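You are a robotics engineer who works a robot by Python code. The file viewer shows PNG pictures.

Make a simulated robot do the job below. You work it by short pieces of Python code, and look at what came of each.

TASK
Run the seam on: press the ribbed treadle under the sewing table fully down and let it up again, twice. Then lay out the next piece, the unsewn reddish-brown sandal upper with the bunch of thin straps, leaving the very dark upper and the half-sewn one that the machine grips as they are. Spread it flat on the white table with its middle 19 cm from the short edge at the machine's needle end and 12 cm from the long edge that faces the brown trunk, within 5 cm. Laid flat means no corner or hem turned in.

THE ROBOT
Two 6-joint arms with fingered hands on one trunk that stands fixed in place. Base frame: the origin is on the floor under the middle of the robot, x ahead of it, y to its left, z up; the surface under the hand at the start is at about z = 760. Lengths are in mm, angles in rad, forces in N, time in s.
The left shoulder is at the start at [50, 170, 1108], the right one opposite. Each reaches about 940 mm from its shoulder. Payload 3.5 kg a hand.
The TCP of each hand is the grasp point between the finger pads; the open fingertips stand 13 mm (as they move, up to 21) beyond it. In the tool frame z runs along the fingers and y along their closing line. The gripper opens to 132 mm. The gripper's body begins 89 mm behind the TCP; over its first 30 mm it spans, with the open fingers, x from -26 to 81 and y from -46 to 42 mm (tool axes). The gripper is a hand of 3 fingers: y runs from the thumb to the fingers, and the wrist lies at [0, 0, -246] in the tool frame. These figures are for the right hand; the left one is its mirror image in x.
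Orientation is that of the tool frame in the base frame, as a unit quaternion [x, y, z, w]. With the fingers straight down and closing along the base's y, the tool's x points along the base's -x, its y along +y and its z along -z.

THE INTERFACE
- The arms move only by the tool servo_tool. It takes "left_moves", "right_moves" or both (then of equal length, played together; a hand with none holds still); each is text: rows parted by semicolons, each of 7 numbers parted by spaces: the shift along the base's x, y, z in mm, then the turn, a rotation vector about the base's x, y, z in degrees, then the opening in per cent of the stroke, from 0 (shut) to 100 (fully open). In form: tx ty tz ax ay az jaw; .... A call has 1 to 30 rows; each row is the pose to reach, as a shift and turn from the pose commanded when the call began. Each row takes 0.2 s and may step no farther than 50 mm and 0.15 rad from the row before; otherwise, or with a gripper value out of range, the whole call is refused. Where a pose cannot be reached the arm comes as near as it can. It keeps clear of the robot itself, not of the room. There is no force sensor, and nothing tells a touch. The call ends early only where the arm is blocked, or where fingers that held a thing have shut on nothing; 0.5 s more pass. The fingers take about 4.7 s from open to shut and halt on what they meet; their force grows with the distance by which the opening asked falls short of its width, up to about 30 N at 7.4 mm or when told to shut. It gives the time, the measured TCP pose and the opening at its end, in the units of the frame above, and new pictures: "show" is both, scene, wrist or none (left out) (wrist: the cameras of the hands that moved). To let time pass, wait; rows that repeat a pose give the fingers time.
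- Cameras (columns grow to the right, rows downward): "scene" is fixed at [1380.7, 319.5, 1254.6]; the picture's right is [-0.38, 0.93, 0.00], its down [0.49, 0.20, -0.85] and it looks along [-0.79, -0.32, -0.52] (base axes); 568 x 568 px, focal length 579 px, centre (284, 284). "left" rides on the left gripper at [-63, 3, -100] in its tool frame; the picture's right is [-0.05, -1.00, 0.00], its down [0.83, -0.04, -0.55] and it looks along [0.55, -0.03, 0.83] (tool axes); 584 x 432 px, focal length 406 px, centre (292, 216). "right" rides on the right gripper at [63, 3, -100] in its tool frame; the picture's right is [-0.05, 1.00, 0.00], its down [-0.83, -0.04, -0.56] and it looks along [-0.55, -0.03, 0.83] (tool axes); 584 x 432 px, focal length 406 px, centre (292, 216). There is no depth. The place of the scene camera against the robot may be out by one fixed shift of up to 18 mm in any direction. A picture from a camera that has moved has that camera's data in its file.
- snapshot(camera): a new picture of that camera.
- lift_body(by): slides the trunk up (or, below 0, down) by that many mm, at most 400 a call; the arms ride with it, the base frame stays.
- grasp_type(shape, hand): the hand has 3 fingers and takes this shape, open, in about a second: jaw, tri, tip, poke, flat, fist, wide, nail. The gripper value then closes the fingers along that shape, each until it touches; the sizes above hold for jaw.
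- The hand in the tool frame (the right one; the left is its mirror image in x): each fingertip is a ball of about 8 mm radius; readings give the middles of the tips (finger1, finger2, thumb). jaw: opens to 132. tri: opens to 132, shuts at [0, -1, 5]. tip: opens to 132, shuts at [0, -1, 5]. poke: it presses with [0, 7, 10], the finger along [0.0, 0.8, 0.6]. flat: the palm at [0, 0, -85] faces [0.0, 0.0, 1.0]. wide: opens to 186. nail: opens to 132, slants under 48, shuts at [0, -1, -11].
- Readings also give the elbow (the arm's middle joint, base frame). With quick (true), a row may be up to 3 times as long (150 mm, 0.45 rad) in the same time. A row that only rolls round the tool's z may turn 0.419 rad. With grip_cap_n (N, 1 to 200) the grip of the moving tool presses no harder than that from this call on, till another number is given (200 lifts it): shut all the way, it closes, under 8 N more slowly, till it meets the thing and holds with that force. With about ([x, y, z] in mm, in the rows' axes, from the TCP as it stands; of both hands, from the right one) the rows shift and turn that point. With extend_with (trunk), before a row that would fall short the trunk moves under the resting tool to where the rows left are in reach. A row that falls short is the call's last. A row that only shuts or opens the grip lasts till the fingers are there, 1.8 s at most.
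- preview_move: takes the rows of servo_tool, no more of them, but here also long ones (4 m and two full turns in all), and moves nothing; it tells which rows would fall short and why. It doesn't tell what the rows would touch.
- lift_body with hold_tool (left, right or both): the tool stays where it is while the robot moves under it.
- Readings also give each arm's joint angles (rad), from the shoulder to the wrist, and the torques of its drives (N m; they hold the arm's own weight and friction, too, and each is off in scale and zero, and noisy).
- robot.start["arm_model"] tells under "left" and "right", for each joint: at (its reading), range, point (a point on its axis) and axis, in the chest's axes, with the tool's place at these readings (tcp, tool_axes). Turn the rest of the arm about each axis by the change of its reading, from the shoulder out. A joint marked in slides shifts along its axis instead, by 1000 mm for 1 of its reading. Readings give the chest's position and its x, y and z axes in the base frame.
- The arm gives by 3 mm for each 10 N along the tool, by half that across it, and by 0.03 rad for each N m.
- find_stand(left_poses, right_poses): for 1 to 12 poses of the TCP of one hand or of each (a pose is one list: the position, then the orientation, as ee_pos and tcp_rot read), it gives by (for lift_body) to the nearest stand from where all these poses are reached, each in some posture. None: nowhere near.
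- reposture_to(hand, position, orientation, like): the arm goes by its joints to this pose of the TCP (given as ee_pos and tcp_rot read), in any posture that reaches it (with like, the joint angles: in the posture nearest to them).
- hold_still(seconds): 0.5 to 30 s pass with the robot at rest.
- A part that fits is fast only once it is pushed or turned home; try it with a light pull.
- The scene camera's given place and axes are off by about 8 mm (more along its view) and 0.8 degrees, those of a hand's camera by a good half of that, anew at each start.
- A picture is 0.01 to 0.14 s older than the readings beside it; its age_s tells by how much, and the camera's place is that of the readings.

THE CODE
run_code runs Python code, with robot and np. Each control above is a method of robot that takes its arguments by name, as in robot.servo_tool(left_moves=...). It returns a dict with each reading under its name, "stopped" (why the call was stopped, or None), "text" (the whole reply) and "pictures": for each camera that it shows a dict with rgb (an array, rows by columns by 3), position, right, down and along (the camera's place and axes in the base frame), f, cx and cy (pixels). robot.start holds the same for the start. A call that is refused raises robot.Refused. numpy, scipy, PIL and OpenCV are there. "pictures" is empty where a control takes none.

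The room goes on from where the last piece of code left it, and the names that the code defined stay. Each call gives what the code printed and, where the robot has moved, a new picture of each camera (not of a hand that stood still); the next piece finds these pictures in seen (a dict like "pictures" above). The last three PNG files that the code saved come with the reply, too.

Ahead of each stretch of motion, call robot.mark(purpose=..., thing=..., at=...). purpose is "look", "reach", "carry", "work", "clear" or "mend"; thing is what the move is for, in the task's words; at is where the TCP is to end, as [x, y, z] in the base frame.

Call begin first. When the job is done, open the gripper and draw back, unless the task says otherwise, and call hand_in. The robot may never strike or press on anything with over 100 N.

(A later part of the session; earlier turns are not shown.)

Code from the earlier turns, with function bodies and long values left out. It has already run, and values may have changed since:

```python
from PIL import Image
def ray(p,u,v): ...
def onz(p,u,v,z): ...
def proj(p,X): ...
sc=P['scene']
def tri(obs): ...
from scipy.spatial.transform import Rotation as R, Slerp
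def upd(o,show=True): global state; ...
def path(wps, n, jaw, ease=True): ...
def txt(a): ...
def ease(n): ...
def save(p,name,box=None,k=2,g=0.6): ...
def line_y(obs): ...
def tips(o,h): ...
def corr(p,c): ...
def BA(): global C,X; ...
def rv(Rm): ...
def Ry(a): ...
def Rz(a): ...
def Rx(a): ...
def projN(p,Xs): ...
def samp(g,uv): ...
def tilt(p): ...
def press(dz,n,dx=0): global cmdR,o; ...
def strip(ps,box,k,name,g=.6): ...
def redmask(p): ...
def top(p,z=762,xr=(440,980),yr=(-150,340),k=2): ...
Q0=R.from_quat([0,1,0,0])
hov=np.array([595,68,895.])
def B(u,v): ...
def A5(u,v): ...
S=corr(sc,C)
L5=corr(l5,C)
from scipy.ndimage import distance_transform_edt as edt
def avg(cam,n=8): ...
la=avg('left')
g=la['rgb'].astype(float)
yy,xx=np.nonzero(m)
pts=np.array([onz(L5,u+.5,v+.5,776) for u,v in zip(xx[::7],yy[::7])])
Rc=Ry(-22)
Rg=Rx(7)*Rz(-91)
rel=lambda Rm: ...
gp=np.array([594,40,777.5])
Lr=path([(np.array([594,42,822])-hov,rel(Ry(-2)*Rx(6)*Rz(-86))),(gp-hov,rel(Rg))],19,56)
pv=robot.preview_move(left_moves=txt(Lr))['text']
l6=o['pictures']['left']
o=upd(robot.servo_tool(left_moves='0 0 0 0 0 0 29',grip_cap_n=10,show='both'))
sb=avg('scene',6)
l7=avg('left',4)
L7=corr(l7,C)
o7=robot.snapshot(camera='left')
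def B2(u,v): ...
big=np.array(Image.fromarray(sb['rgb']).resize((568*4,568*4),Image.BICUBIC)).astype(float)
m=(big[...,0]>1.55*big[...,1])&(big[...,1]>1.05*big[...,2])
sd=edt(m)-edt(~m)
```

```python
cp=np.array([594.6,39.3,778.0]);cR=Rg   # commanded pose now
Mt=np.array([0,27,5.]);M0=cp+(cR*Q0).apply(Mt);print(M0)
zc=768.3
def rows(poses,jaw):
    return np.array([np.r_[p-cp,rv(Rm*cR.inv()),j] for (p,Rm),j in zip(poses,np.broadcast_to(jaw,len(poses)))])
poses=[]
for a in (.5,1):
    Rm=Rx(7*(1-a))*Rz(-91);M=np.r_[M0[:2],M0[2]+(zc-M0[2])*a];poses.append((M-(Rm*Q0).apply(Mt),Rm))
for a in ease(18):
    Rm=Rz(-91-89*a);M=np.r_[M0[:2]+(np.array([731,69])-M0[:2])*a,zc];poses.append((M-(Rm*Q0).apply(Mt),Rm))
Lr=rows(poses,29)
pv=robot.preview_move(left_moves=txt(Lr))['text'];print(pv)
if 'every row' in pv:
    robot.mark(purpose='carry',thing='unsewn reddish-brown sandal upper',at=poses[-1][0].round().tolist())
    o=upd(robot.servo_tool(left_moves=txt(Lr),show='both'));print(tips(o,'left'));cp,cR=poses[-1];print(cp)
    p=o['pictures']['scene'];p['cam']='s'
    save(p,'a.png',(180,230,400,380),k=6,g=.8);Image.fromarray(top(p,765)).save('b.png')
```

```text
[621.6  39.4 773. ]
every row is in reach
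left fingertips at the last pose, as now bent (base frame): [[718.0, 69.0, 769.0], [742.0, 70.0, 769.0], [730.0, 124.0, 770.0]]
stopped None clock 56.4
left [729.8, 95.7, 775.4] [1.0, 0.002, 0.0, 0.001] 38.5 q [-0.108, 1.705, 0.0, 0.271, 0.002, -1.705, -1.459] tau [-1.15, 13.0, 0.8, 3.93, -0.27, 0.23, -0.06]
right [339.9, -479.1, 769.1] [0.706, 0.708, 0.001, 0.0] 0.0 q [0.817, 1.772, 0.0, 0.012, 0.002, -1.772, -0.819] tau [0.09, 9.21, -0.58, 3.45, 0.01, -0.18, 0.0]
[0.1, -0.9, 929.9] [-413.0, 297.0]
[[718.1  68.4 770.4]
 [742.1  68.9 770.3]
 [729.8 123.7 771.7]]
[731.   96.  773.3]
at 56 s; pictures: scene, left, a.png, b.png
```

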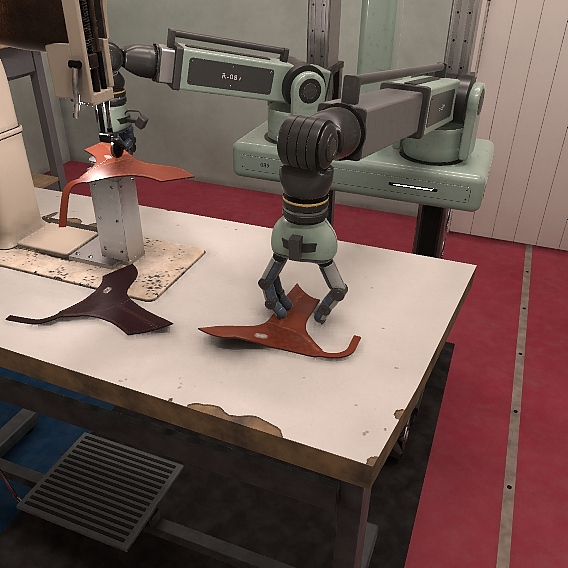

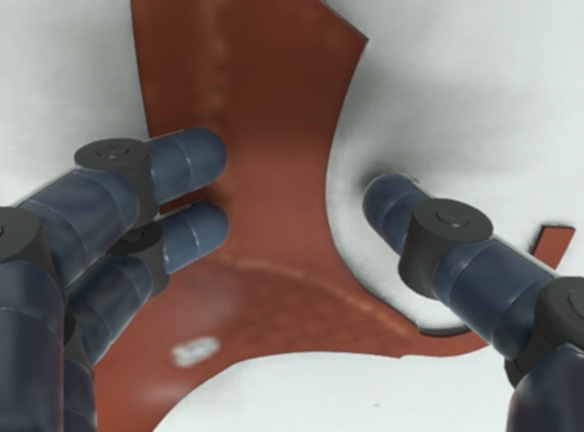

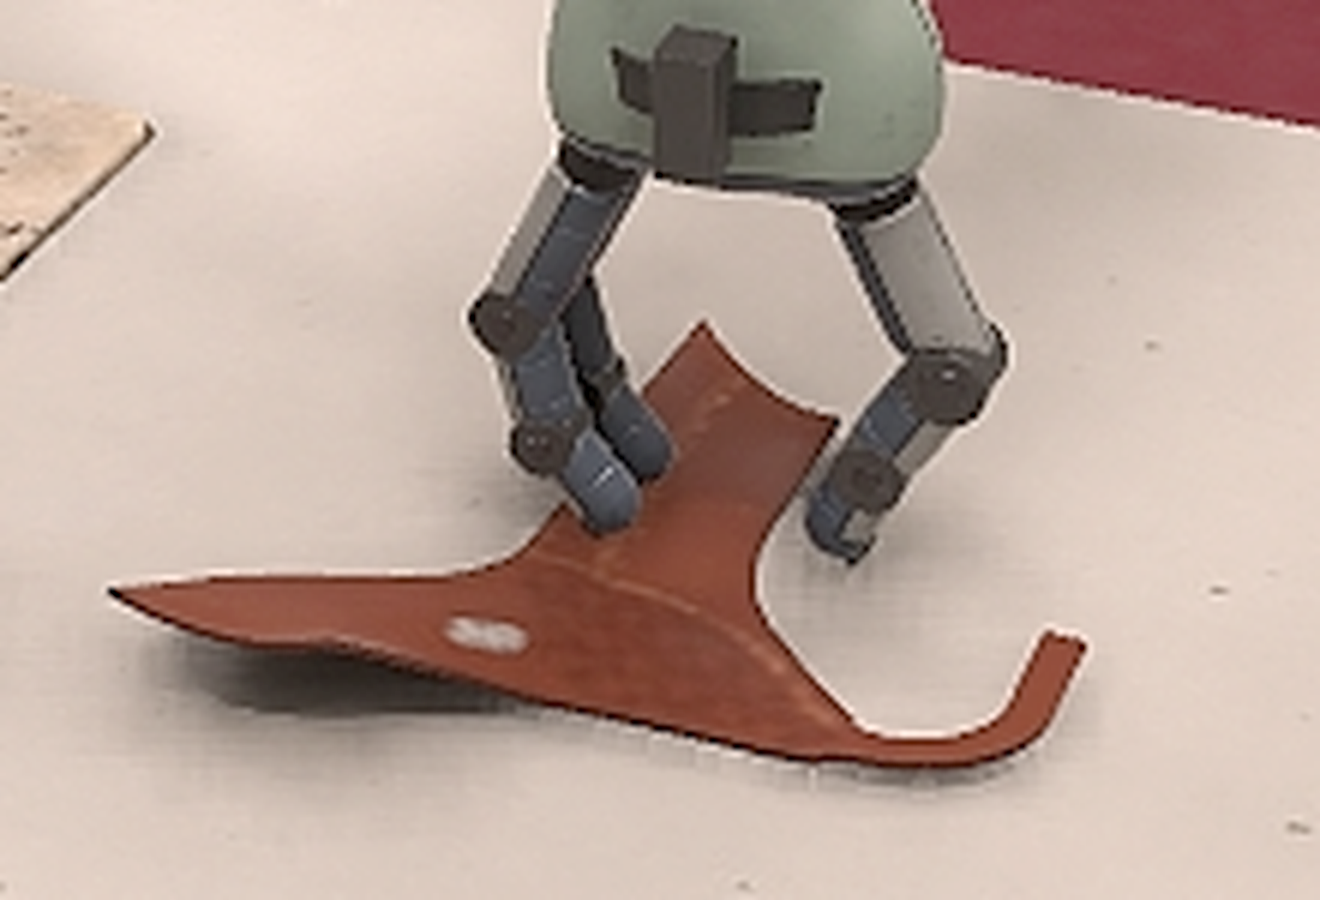

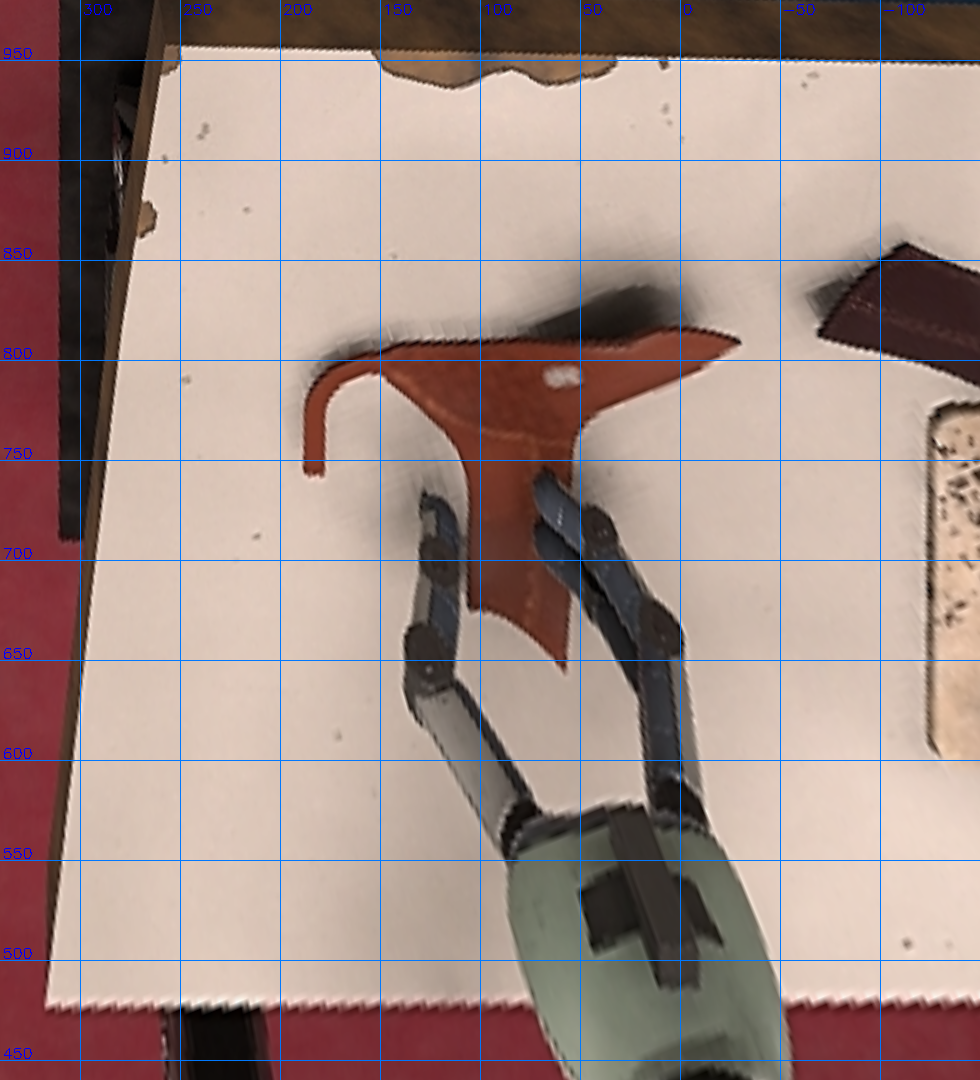

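```python
Ft=np.array([-12,27,5.]);F0=cp+(cR*Q0).apply(Ft);print(F0)
poses=[]
for a in ease(8):
    Rm=Ry(-15*a)*Rz(-180);poses.append((F0+np.array([67,10,0])*a-(Rm*Q0).apply(Ft),Rm))
Lr=rows(poses,29)
pv=robot.preview_move(left_moves=txt(Lr))['text'];print(pv)
if 'every row' in pv:
    robot.mark(purpose='carry',thing='unsewn reddish-brown sandal upper',at=poses[-1][0].round().tolist())
    o=upd(robot.servo_tool(left_moves=txt(Lr),show='both'));print(tips(o,'left'));cp,cR=poses[-1];print(cp)
    p=o['pictures']['scene'];p['cam']='s'
    save(p,'a.png',(150,260,390,420),k=6,g=.8);Image.fromarray(top(p,765)).save('b.png')
```

```text
[719.   69.  768.3]
every row is in reach
left fingertips at the last pose, as now bent (base frame): [[785.0, 79.0, 769.0], [808.0, 79.0, 775.0], [796.0, 134.0, 773.0]]
stopped None clock 58.8
left [794.9, 106.1, 778.3] [0.991, 0.001, 0.132, -0.001] 38.2 q [-0.094, 1.696, 0.0, 0.269, -0.026, -1.435, -1.473] tau [-0.92, 13.93, 0.66, 3.08, -0.04, 0.27, -0.04]
right [340.0, -479.1, 769.0] [0.706, 0.708, 0.001, 0.0] 0.0 q [0.817, 1.772, 0.0, 0.012, 0.002, -1.772, -0.819] tau [0.08, 9.28, -0.69, 3.19, -0.09, -0.19, 0.03]
[0.2, -0.9, 929.9] [-413.0, 297.0]
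[[784.9  78.9 770.2]
 [808.1  79.3 776.4]
 [795.9 134.1 774.9]]
[796.3 106.  776.2]
at 59 s; pictures: scene, left, a.png, b.png
```

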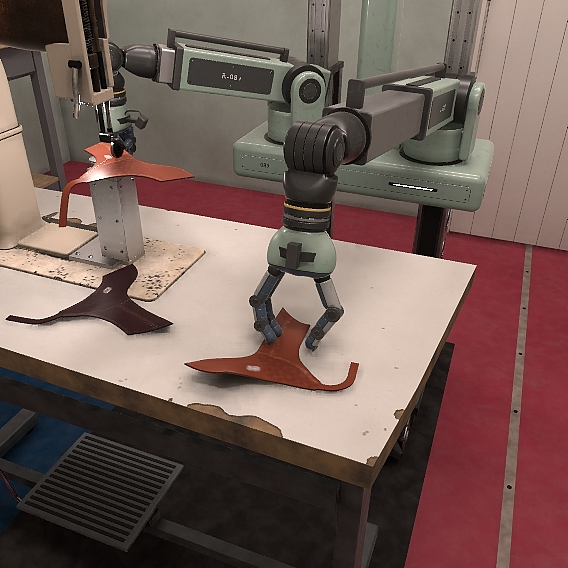

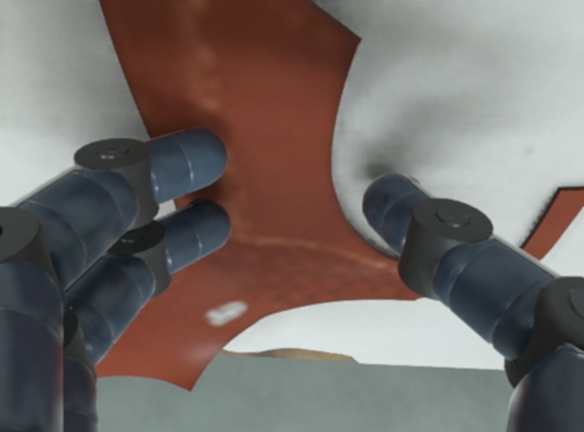

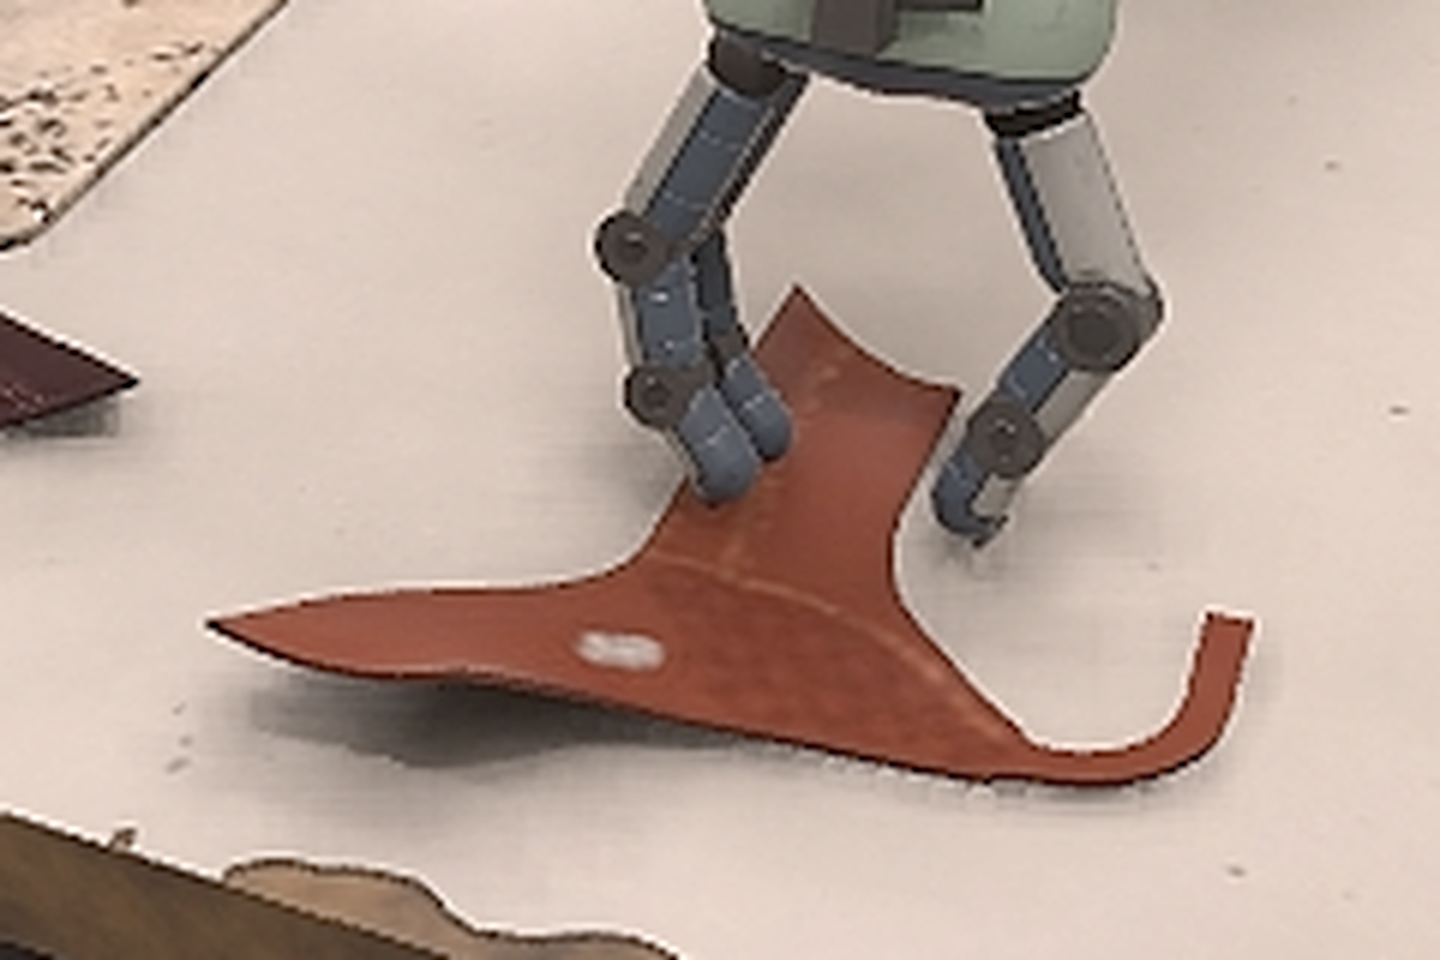

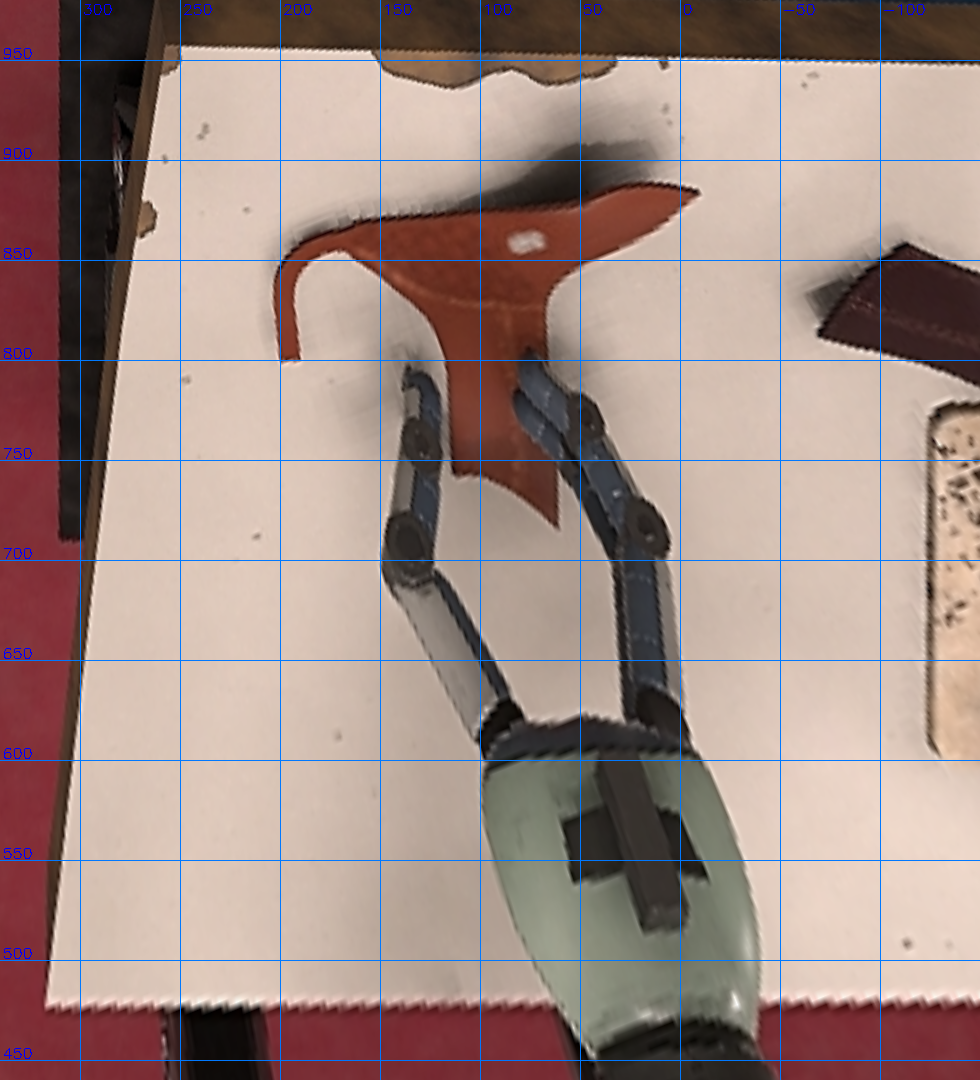

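```python
end=np.array([690,100,900.])
Lr=path([((-2,0,28),(0,0,0)),(end-cp,(0,12,0))],12,100)
Lr[Lr[:,2]<30,6]=29
print(Lr[:5])
pv=robot.preview_move(left_moves=txt(Lr))['text'];print(pv)
if 'every row' in pv:
    robot.mark(purpose='clear',thing='unsewn reddish-brown sandal upper',at=end.tolist())
    o=upd(robot.servo_tool(left_moves=txt(Lr),grip_cap_n=200))
    s9=avg('scene',5);l9=avg('left',3)
    save(s9,'a.png',(150,260,390,420),k=6,g=.8);save(l9,'b.png',k=2.5,g=.9);Image.fromarray(top(l9,764,xr=(660,980),yr=(-120,320),k=3)).save('c.png')
```

```text
[[ -0.2   0.    7.2   0.    0.    0.   29. ]
 [ -0.9   0.   18.    0.    0.    0.   29. ]
 [ -2.4  -0.   30.5   0.    0.    0.  100. ]
 [ -5.9  -0.1  44.1   0.    0.3   0.  100. ]
 [-12.9  -0.5  58.7   0.    0.9   0.  100. ]]
every row is in reach
left fingertips at the last pose, as now bent (base frame): [[677.0, 73.0, 895.0], [701.0, 73.0, 896.0], [689.0, 128.0, 897.0]]
stopped None clock 61.9
left [688.2, 100.9, 901.0] [1.0, 0.002, 0.027, -0.001] 131.2 q [-0.112, 1.902, 0.0, 0.246, -0.009, -1.848, -1.457] tau [-1.1, 14.63, 0.69, 8.09, 0.02, 0.08, -0.05]
right [340.1, -479.1, 769.0] [0.706, 0.708, 0.001, 0.0] 0.0 q [0.817, 1.772, 0.0, 0.012, 0.002, -1.772, -0.819] tau [0.01, 9.35, -0.63, 3.19, -0.03, -0.17, 0.05]
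[0.3, -0.9, 929.9] [-413.0, 297.0]
at 62 s; pictures: scene, left, a.png, b.png, c.png
```

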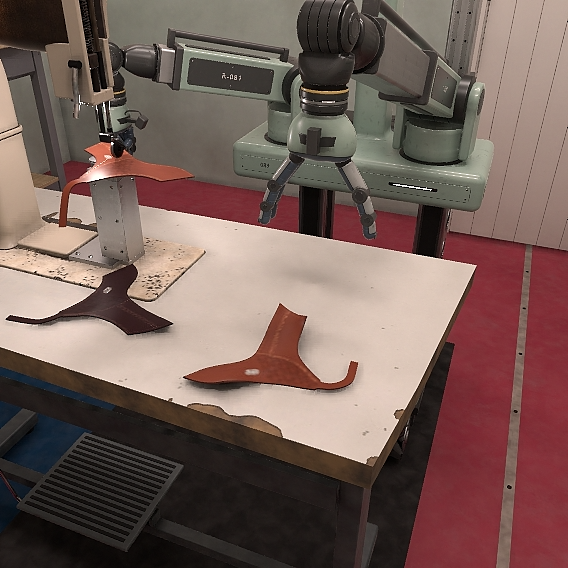

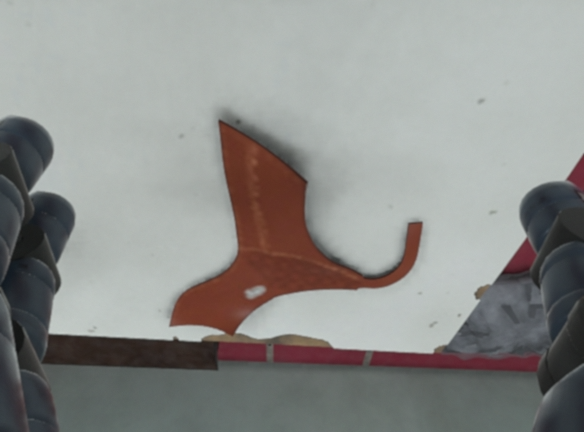

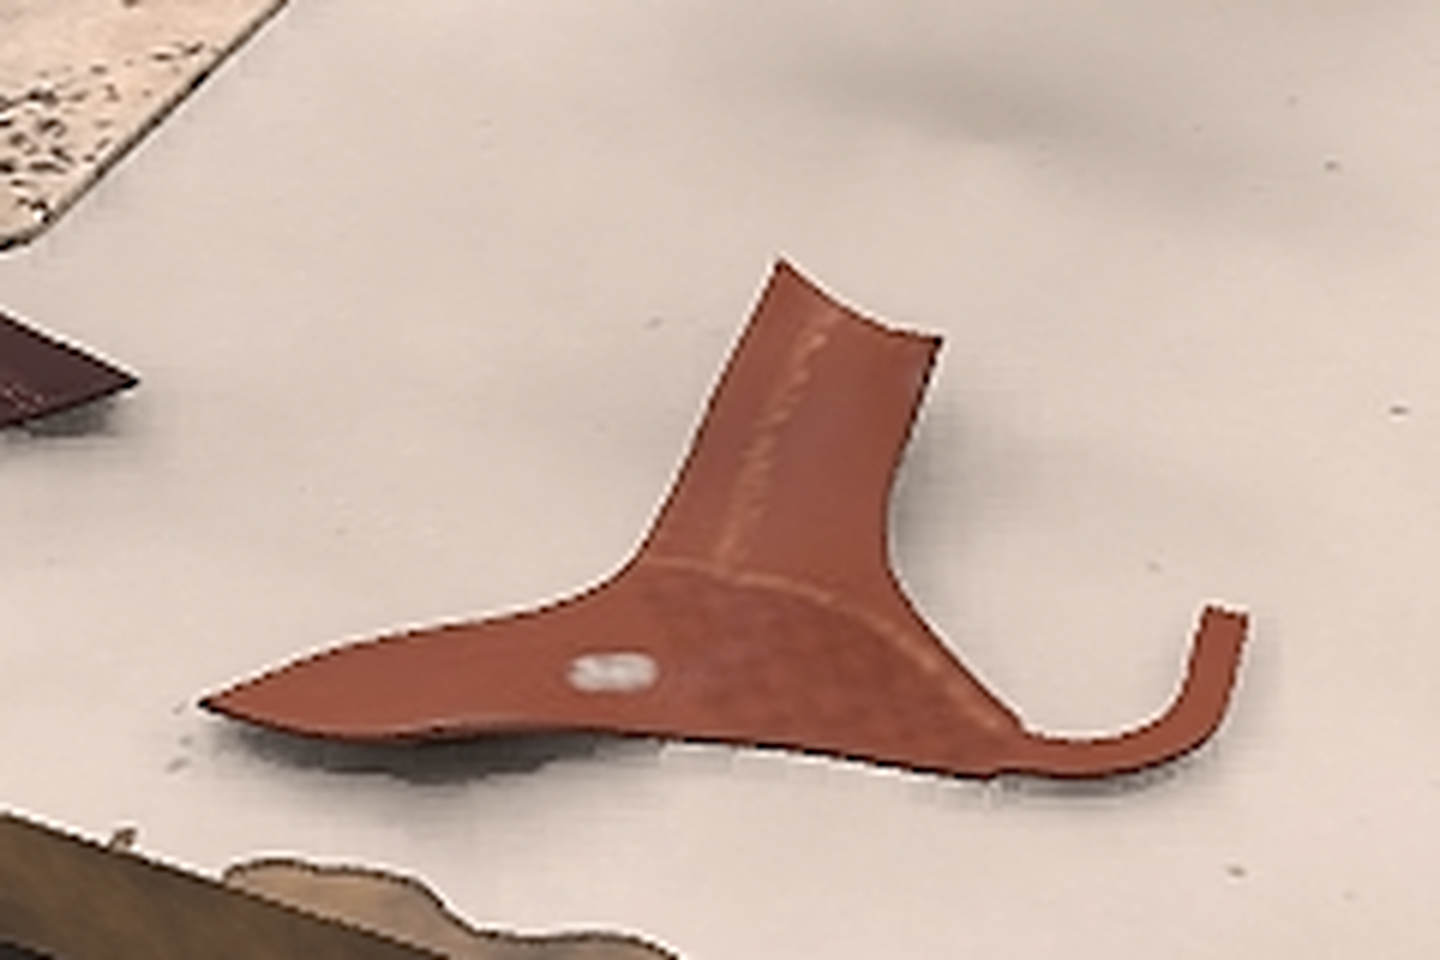

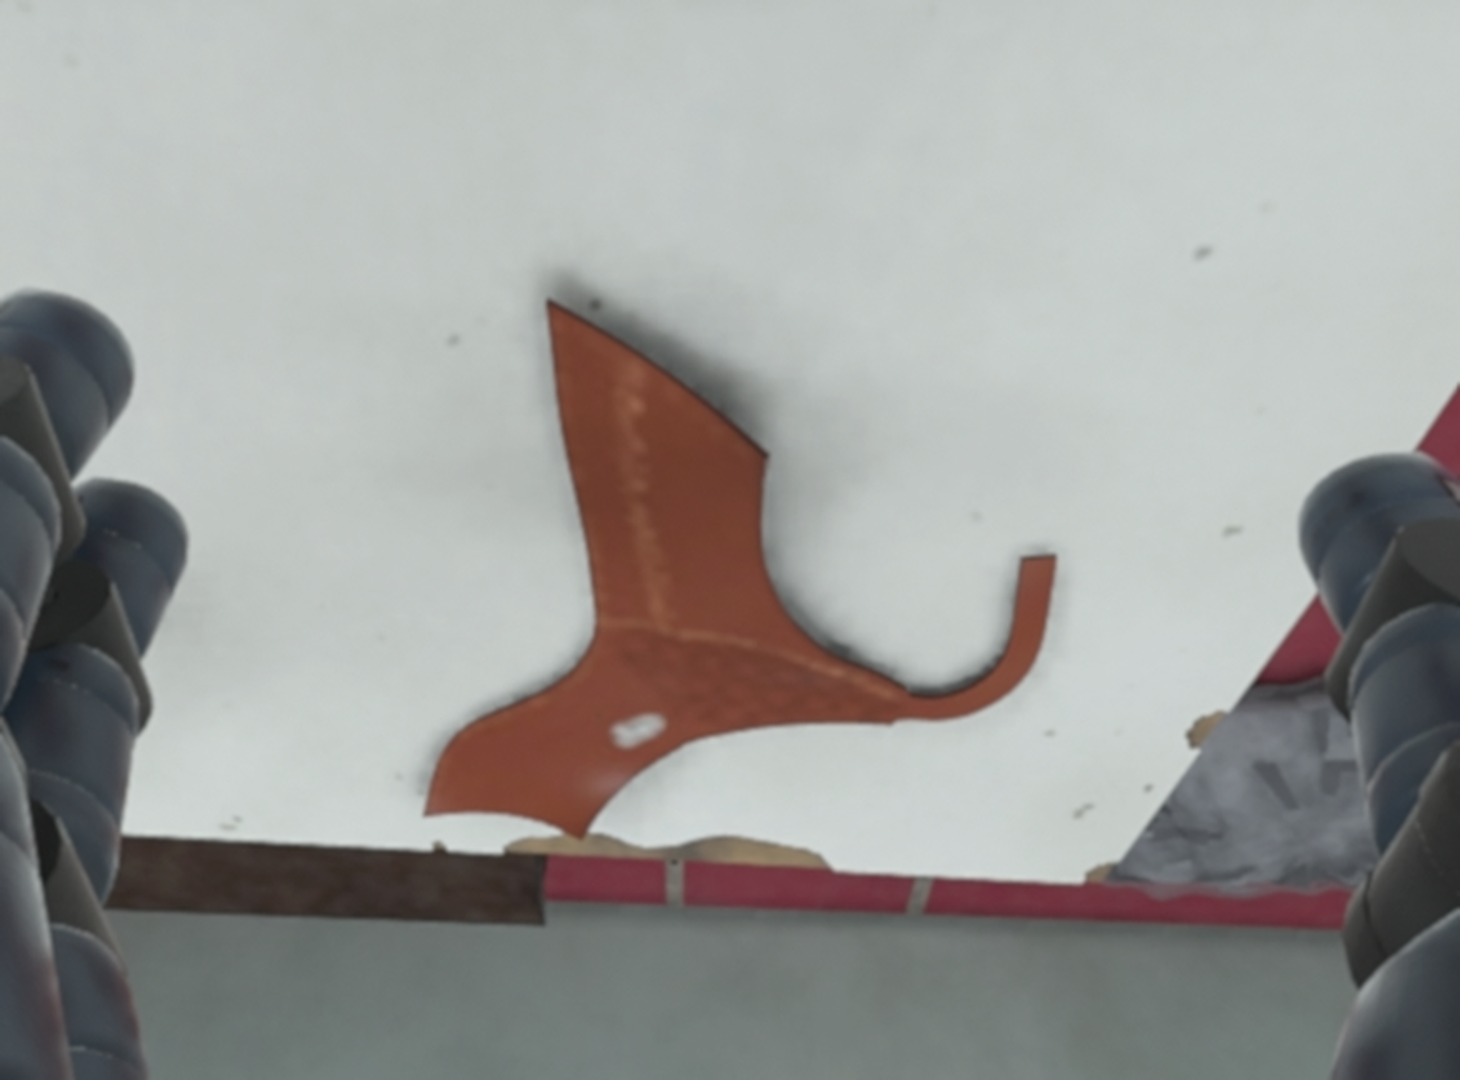

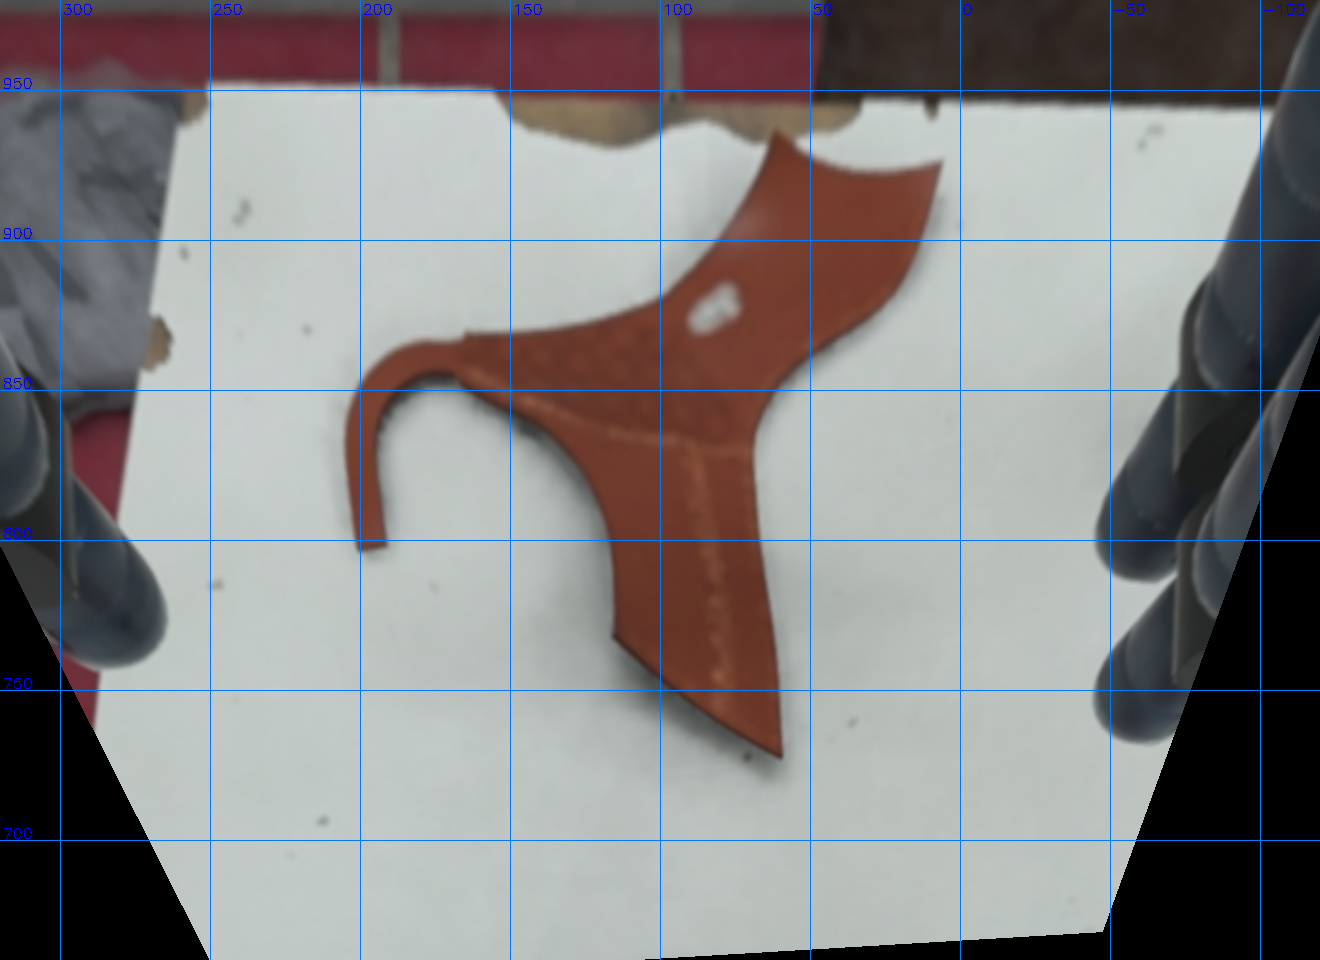

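```python
L9=corr(l9,C)
def B3(u,v): return (S,150+u/6,260+v/6)
def A9(u,v): return (L9,u/2.5,v/2.5)
Q={n:tri([B3(*a),A9(*b)])[0] for n,(a,b) in dict(pA=((780,257),(548,301)),pB=((945,337),(768,458)),tipC=((195,706),(425,817)),label=((612,672),(638,730)),seamT=((730,573),(665,630)),strap=((1250,613),(1056,556)),notch=((996,776),(893,724))).items()}
print(Q)
from scipy.interpolate import RBFInterpolator
Qa=np.array(list(Q.values()));hz=RBFInterpolator(projN(L9,Qa),Qa[:,2],kernel='linear')
g=l9['rgb'].astype(float);m=(g[...,0]>1.45*g[...,1])&(g[...,1]>g[...,2]);m[336:]=0;m[:,440:]=0;m[:,:150]=0
yy,xx=np.nonzero(m);uv=np.c_[xx,yy][::3]+.5
pts=np.array([onz(L9,u,v,z) for (u,v),z in zip(uv,hz(uv))]);w=((pts-L9['position'])@L9['along'])**3
cen=(pts*w[:,None]).sum(0)/w.sum();box=(pts.min(0)+pts.max(0))/2
cn,cf,fl=[onz(S,u/2.5,v/2.5,761)[:2] for u,v in[(1191,663),(930,1165),(0,868)]]
def dist(p,a,b): d=(b-a)/np.linalg.norm(b-a);q=p[:2]-a;return round(abs(q[0]*d[1]-q[1]*d[0]),1)
for n,p in(('centroid',cen),('box',box)):print(n,p,'short',dist(p,cn,cf),'long',dist(p,cf,fl))
robot.mark(purpose='clear',thing='ribbed treadle',at=[340,-479,769])
o=upd(robot.grasp_type(shape='jaw',hand='right'))
s10=avg('scene',3);print('treadle',tilt(s10))
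strip([sc,s10],(0,100,480,568),1.6,'a.png',.8)
```

```text
{'pA': array([722.2,  60.5, 776.5]), 'pB': array([754. , 113.4, 787.6]), 'tipC': array([916.4,   8.3, 772.5]), 'label': array([871.2,  81.4, 769.5]), 'seamT': array([829. ,  89.9, 767.3]), 'strap': array([796.3, 199.5, 764.9]), 'notch': array([867.3, 164.5, 765.6])}
centroid [836.6  92.3 771.4] short 177.1 long 113.3
box [824.8 108.1 775.8] short 162.8 long 125.4
stopped None clock 62.8
left [688.3, 101.0, 900.9] [1.0, 0.002, 0.027, -0.001] 131.2 q [-0.112, 1.902, 0.0, 0.246, -0.009, -1.848, -1.457] tau [-1.25, 14.91, 0.7, 7.97, -0.03, 0.13, -0.06]
right [340.1, -479.1, 769.0] [0.706, 0.708, 0.001, 0.0] 58.3 q [0.817, 1.772, 0.0, 0.012, 0.002, -1.772, -0.819] tau [0.18, 9.85, -0.95, 3.54, -0.04, -0.16, 0.02]
[0.3, -0.9, 929.9] [-413.0, 297.0]
treadle [0.98, 0.25, 716.0, 140.0]
at 64 s; pictures: scene, right, a.png
```

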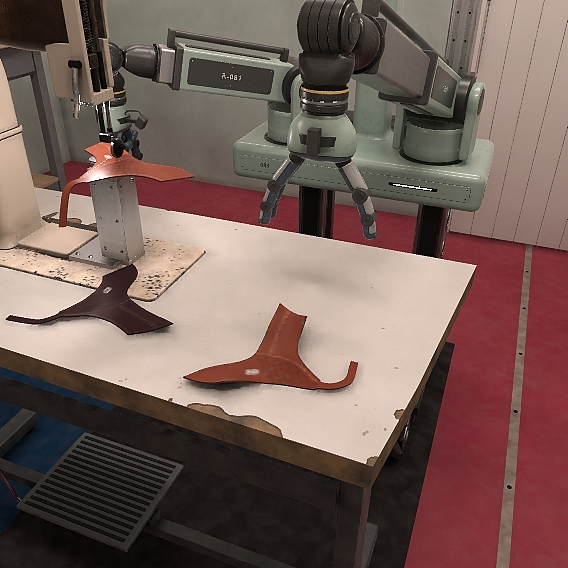

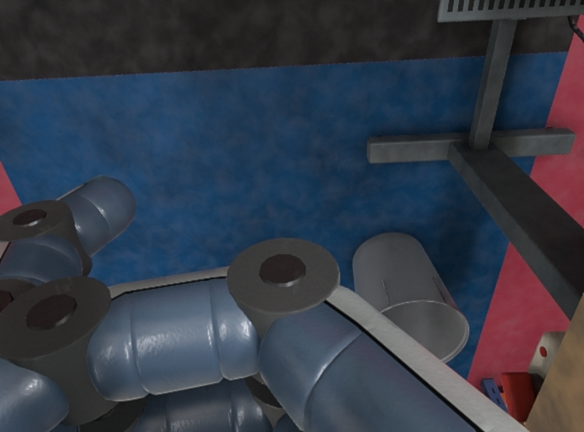

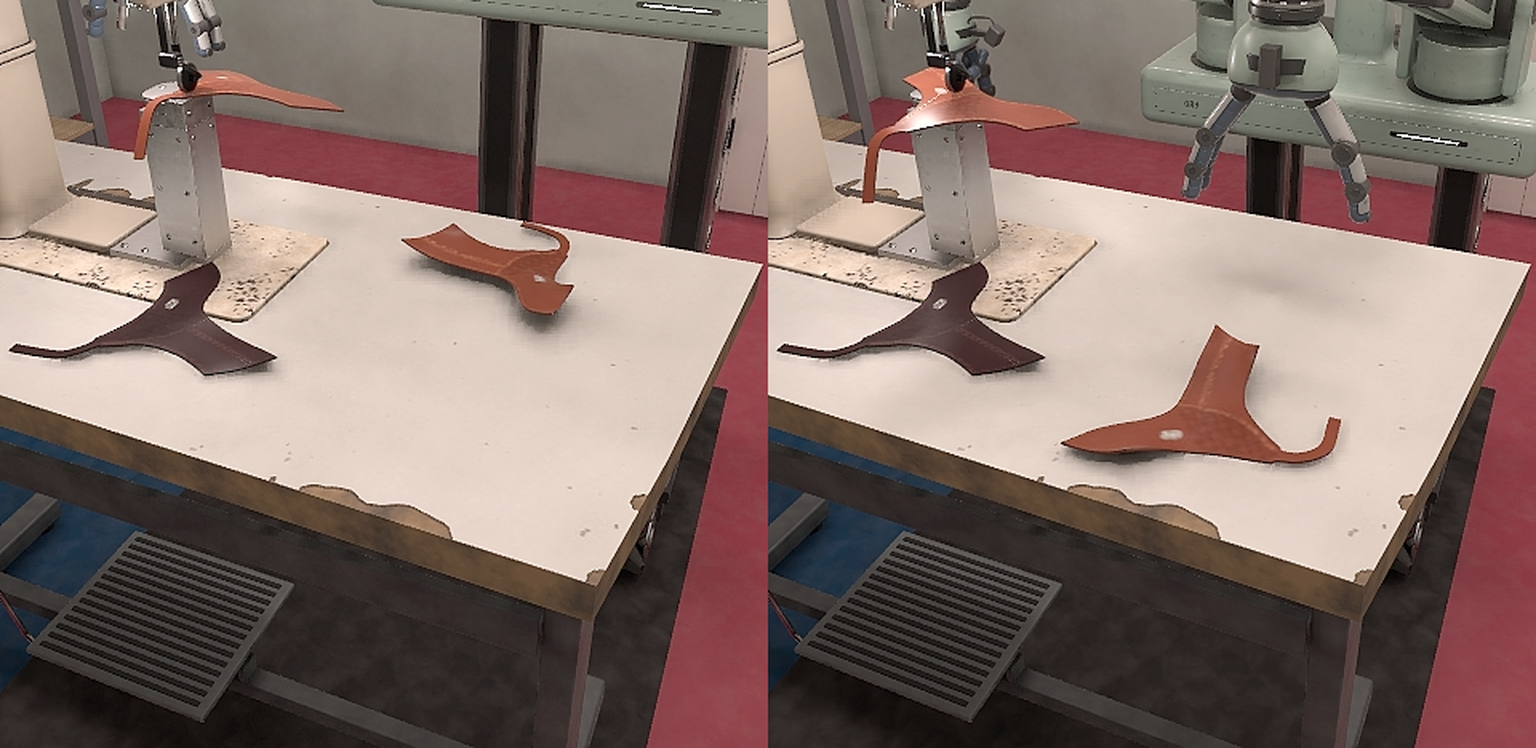

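```python
print(o['right_shape'],o['right_fingertips'])
o=upd(robot.servo_tool(right_moves='0 0 0 0 0 0 100'));print(o['right_fingertips'])
```

```text
jaw [[11.8, -44.4, -70.1], [-12.7, -44.8, -70.0], [-0.2, -50.9, 9.3]]
stopped None clock 66.6
left [688.3, 101.0, 900.9] [1.0, 0.002, 0.027, -0.001] 131.2 q [-0.112, 1.902, 0.0, 0.246, -0.009, -1.848, -1.457] tau [-1.49, 14.88, 0.77, 8.03, -0.06, 0.15, -0.05]
right [340.1, -479.1, 769.0] [0.706, 0.708, 0.001, 0.0] 54.0 q [0.817, 1.772, 0.0, 0.012, 0.002, -1.772, -0.819] tau [0.11, 9.2, -0.42, 3.51, -0.04, -0.16, 0.01]
[0.3, -0.9, 929.9] [-413.0, 297.0]
[[11.9, -48.1, -72.3], [-12.2, -48.3, -72.0], [0.3, -48.8, 5.2]]
at 67 s; pictures: scene
```

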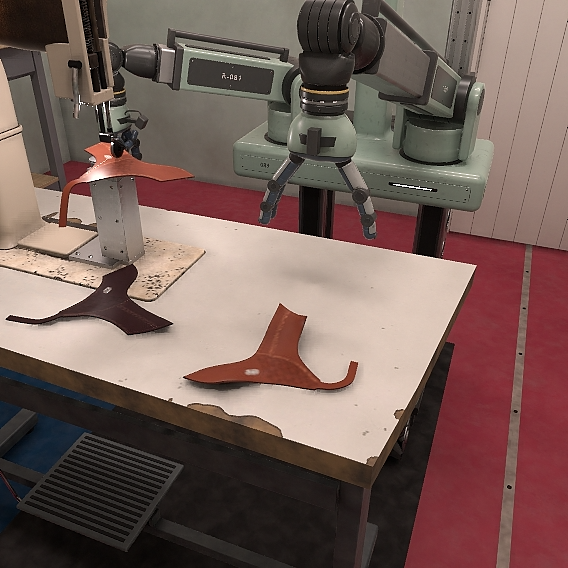

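```python
robot.mark(purpose='mend',thing='right hand',at=[340,-479,769])
o=upd(robot.grasp_type(shape='wide',hand='right'));print(o['right_fingertips'])
save(robot.snapshot(camera='right')['pictures']['right'],'a.png',k=1.5,g=.7)
```

```text
stopped None clock 68.4
left [688.3, 101.0, 900.9] [1.0, 0.002, 0.027, -0.001] 131.2 q [-0.112, 1.902, 0.0, 0.246, -0.009, -1.848, -1.457] tau [-1.46, 14.9, 0.72, 8.34, -0.04, 0.13, -0.04]
right [340.1, -479.1, 769.0] [0.706, 0.708, 0.001, 0.0] 81.0 q [0.817, 1.772, 0.0, 0.012, 0.002, -1.772, -0.819] tau [-0.03, 8.99, -0.45, 3.04, -0.06, -0.22, 0.02]
[0.3, -0.9, 929.9] [-413.0, 297.0]
[[12.0, -50.2, -75.3], [-12.1, -50.2, -74.8], [-0.2, -73.8, -2.7]]
at 69 s; pictures: scene, right, a.png
```

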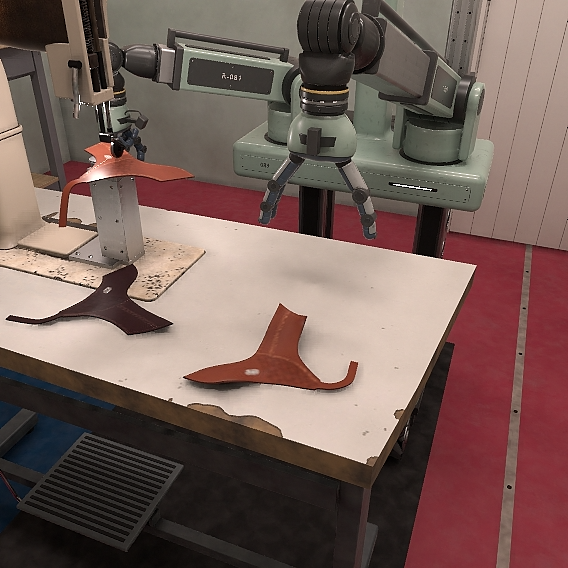

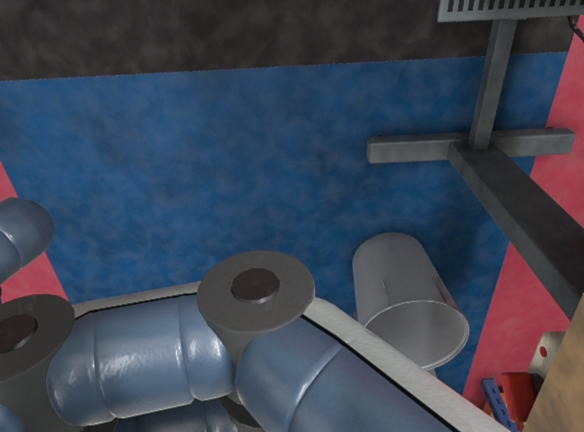

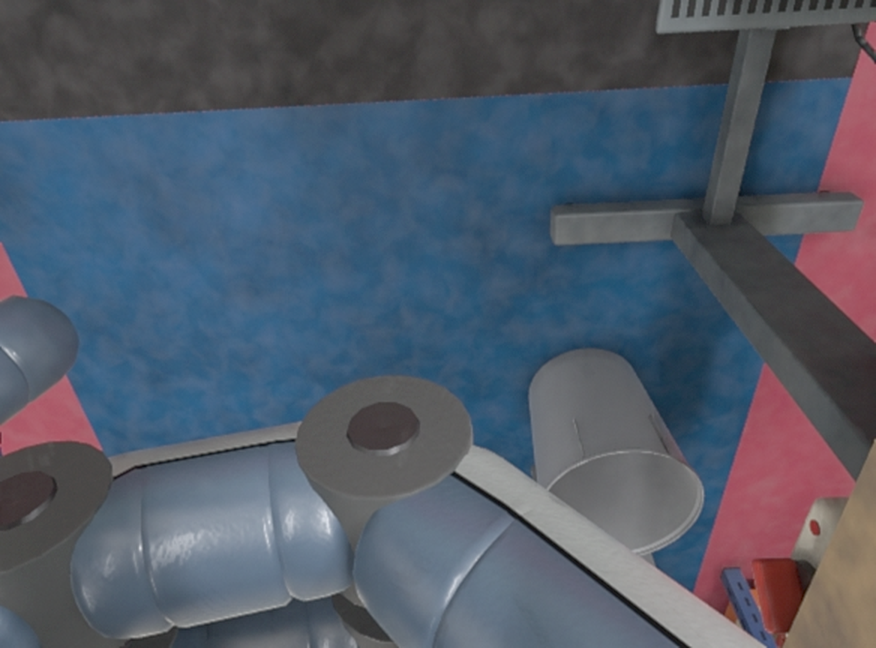

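```python
o=robot.grasp_type(shape='fist',hand='right');print(o['right_fingertips'],o['right_width'])
if o['right_fingertips'][0][1]>-40:
    o=robot.grasp_type(shape='wide',hand='right');print(o['right_fingertips'],o['right_width'])
```

```text
[[11.8, -35.3, -75.1], [-12.1, -34.2, -74.9], [-0.2, 14.4, -14.0]] 0.0
[[11.6, -55.9, -63.1], [-11.3, -57.3, -62.4], [-0.3, -65.7, 3.5]] 74.4
at 74 s; pictures: scene, right
```

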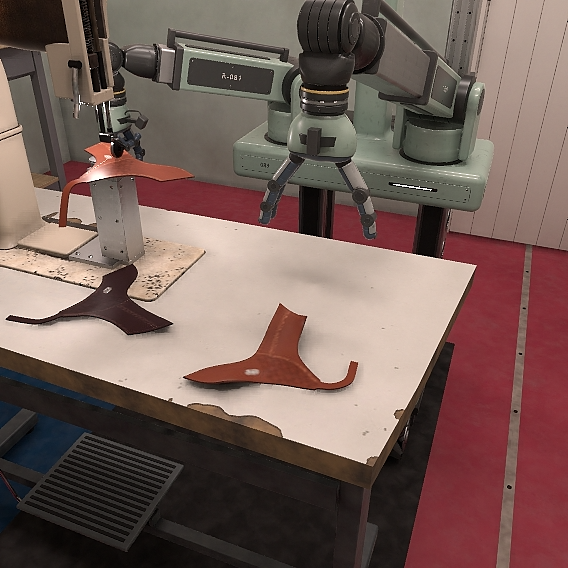

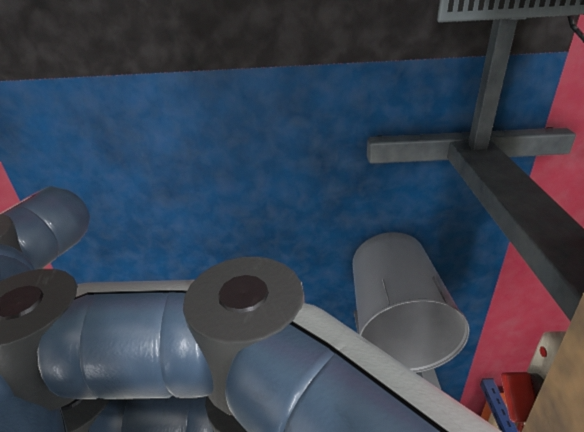

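Request:
hand_in()

```text
Handed in.
```

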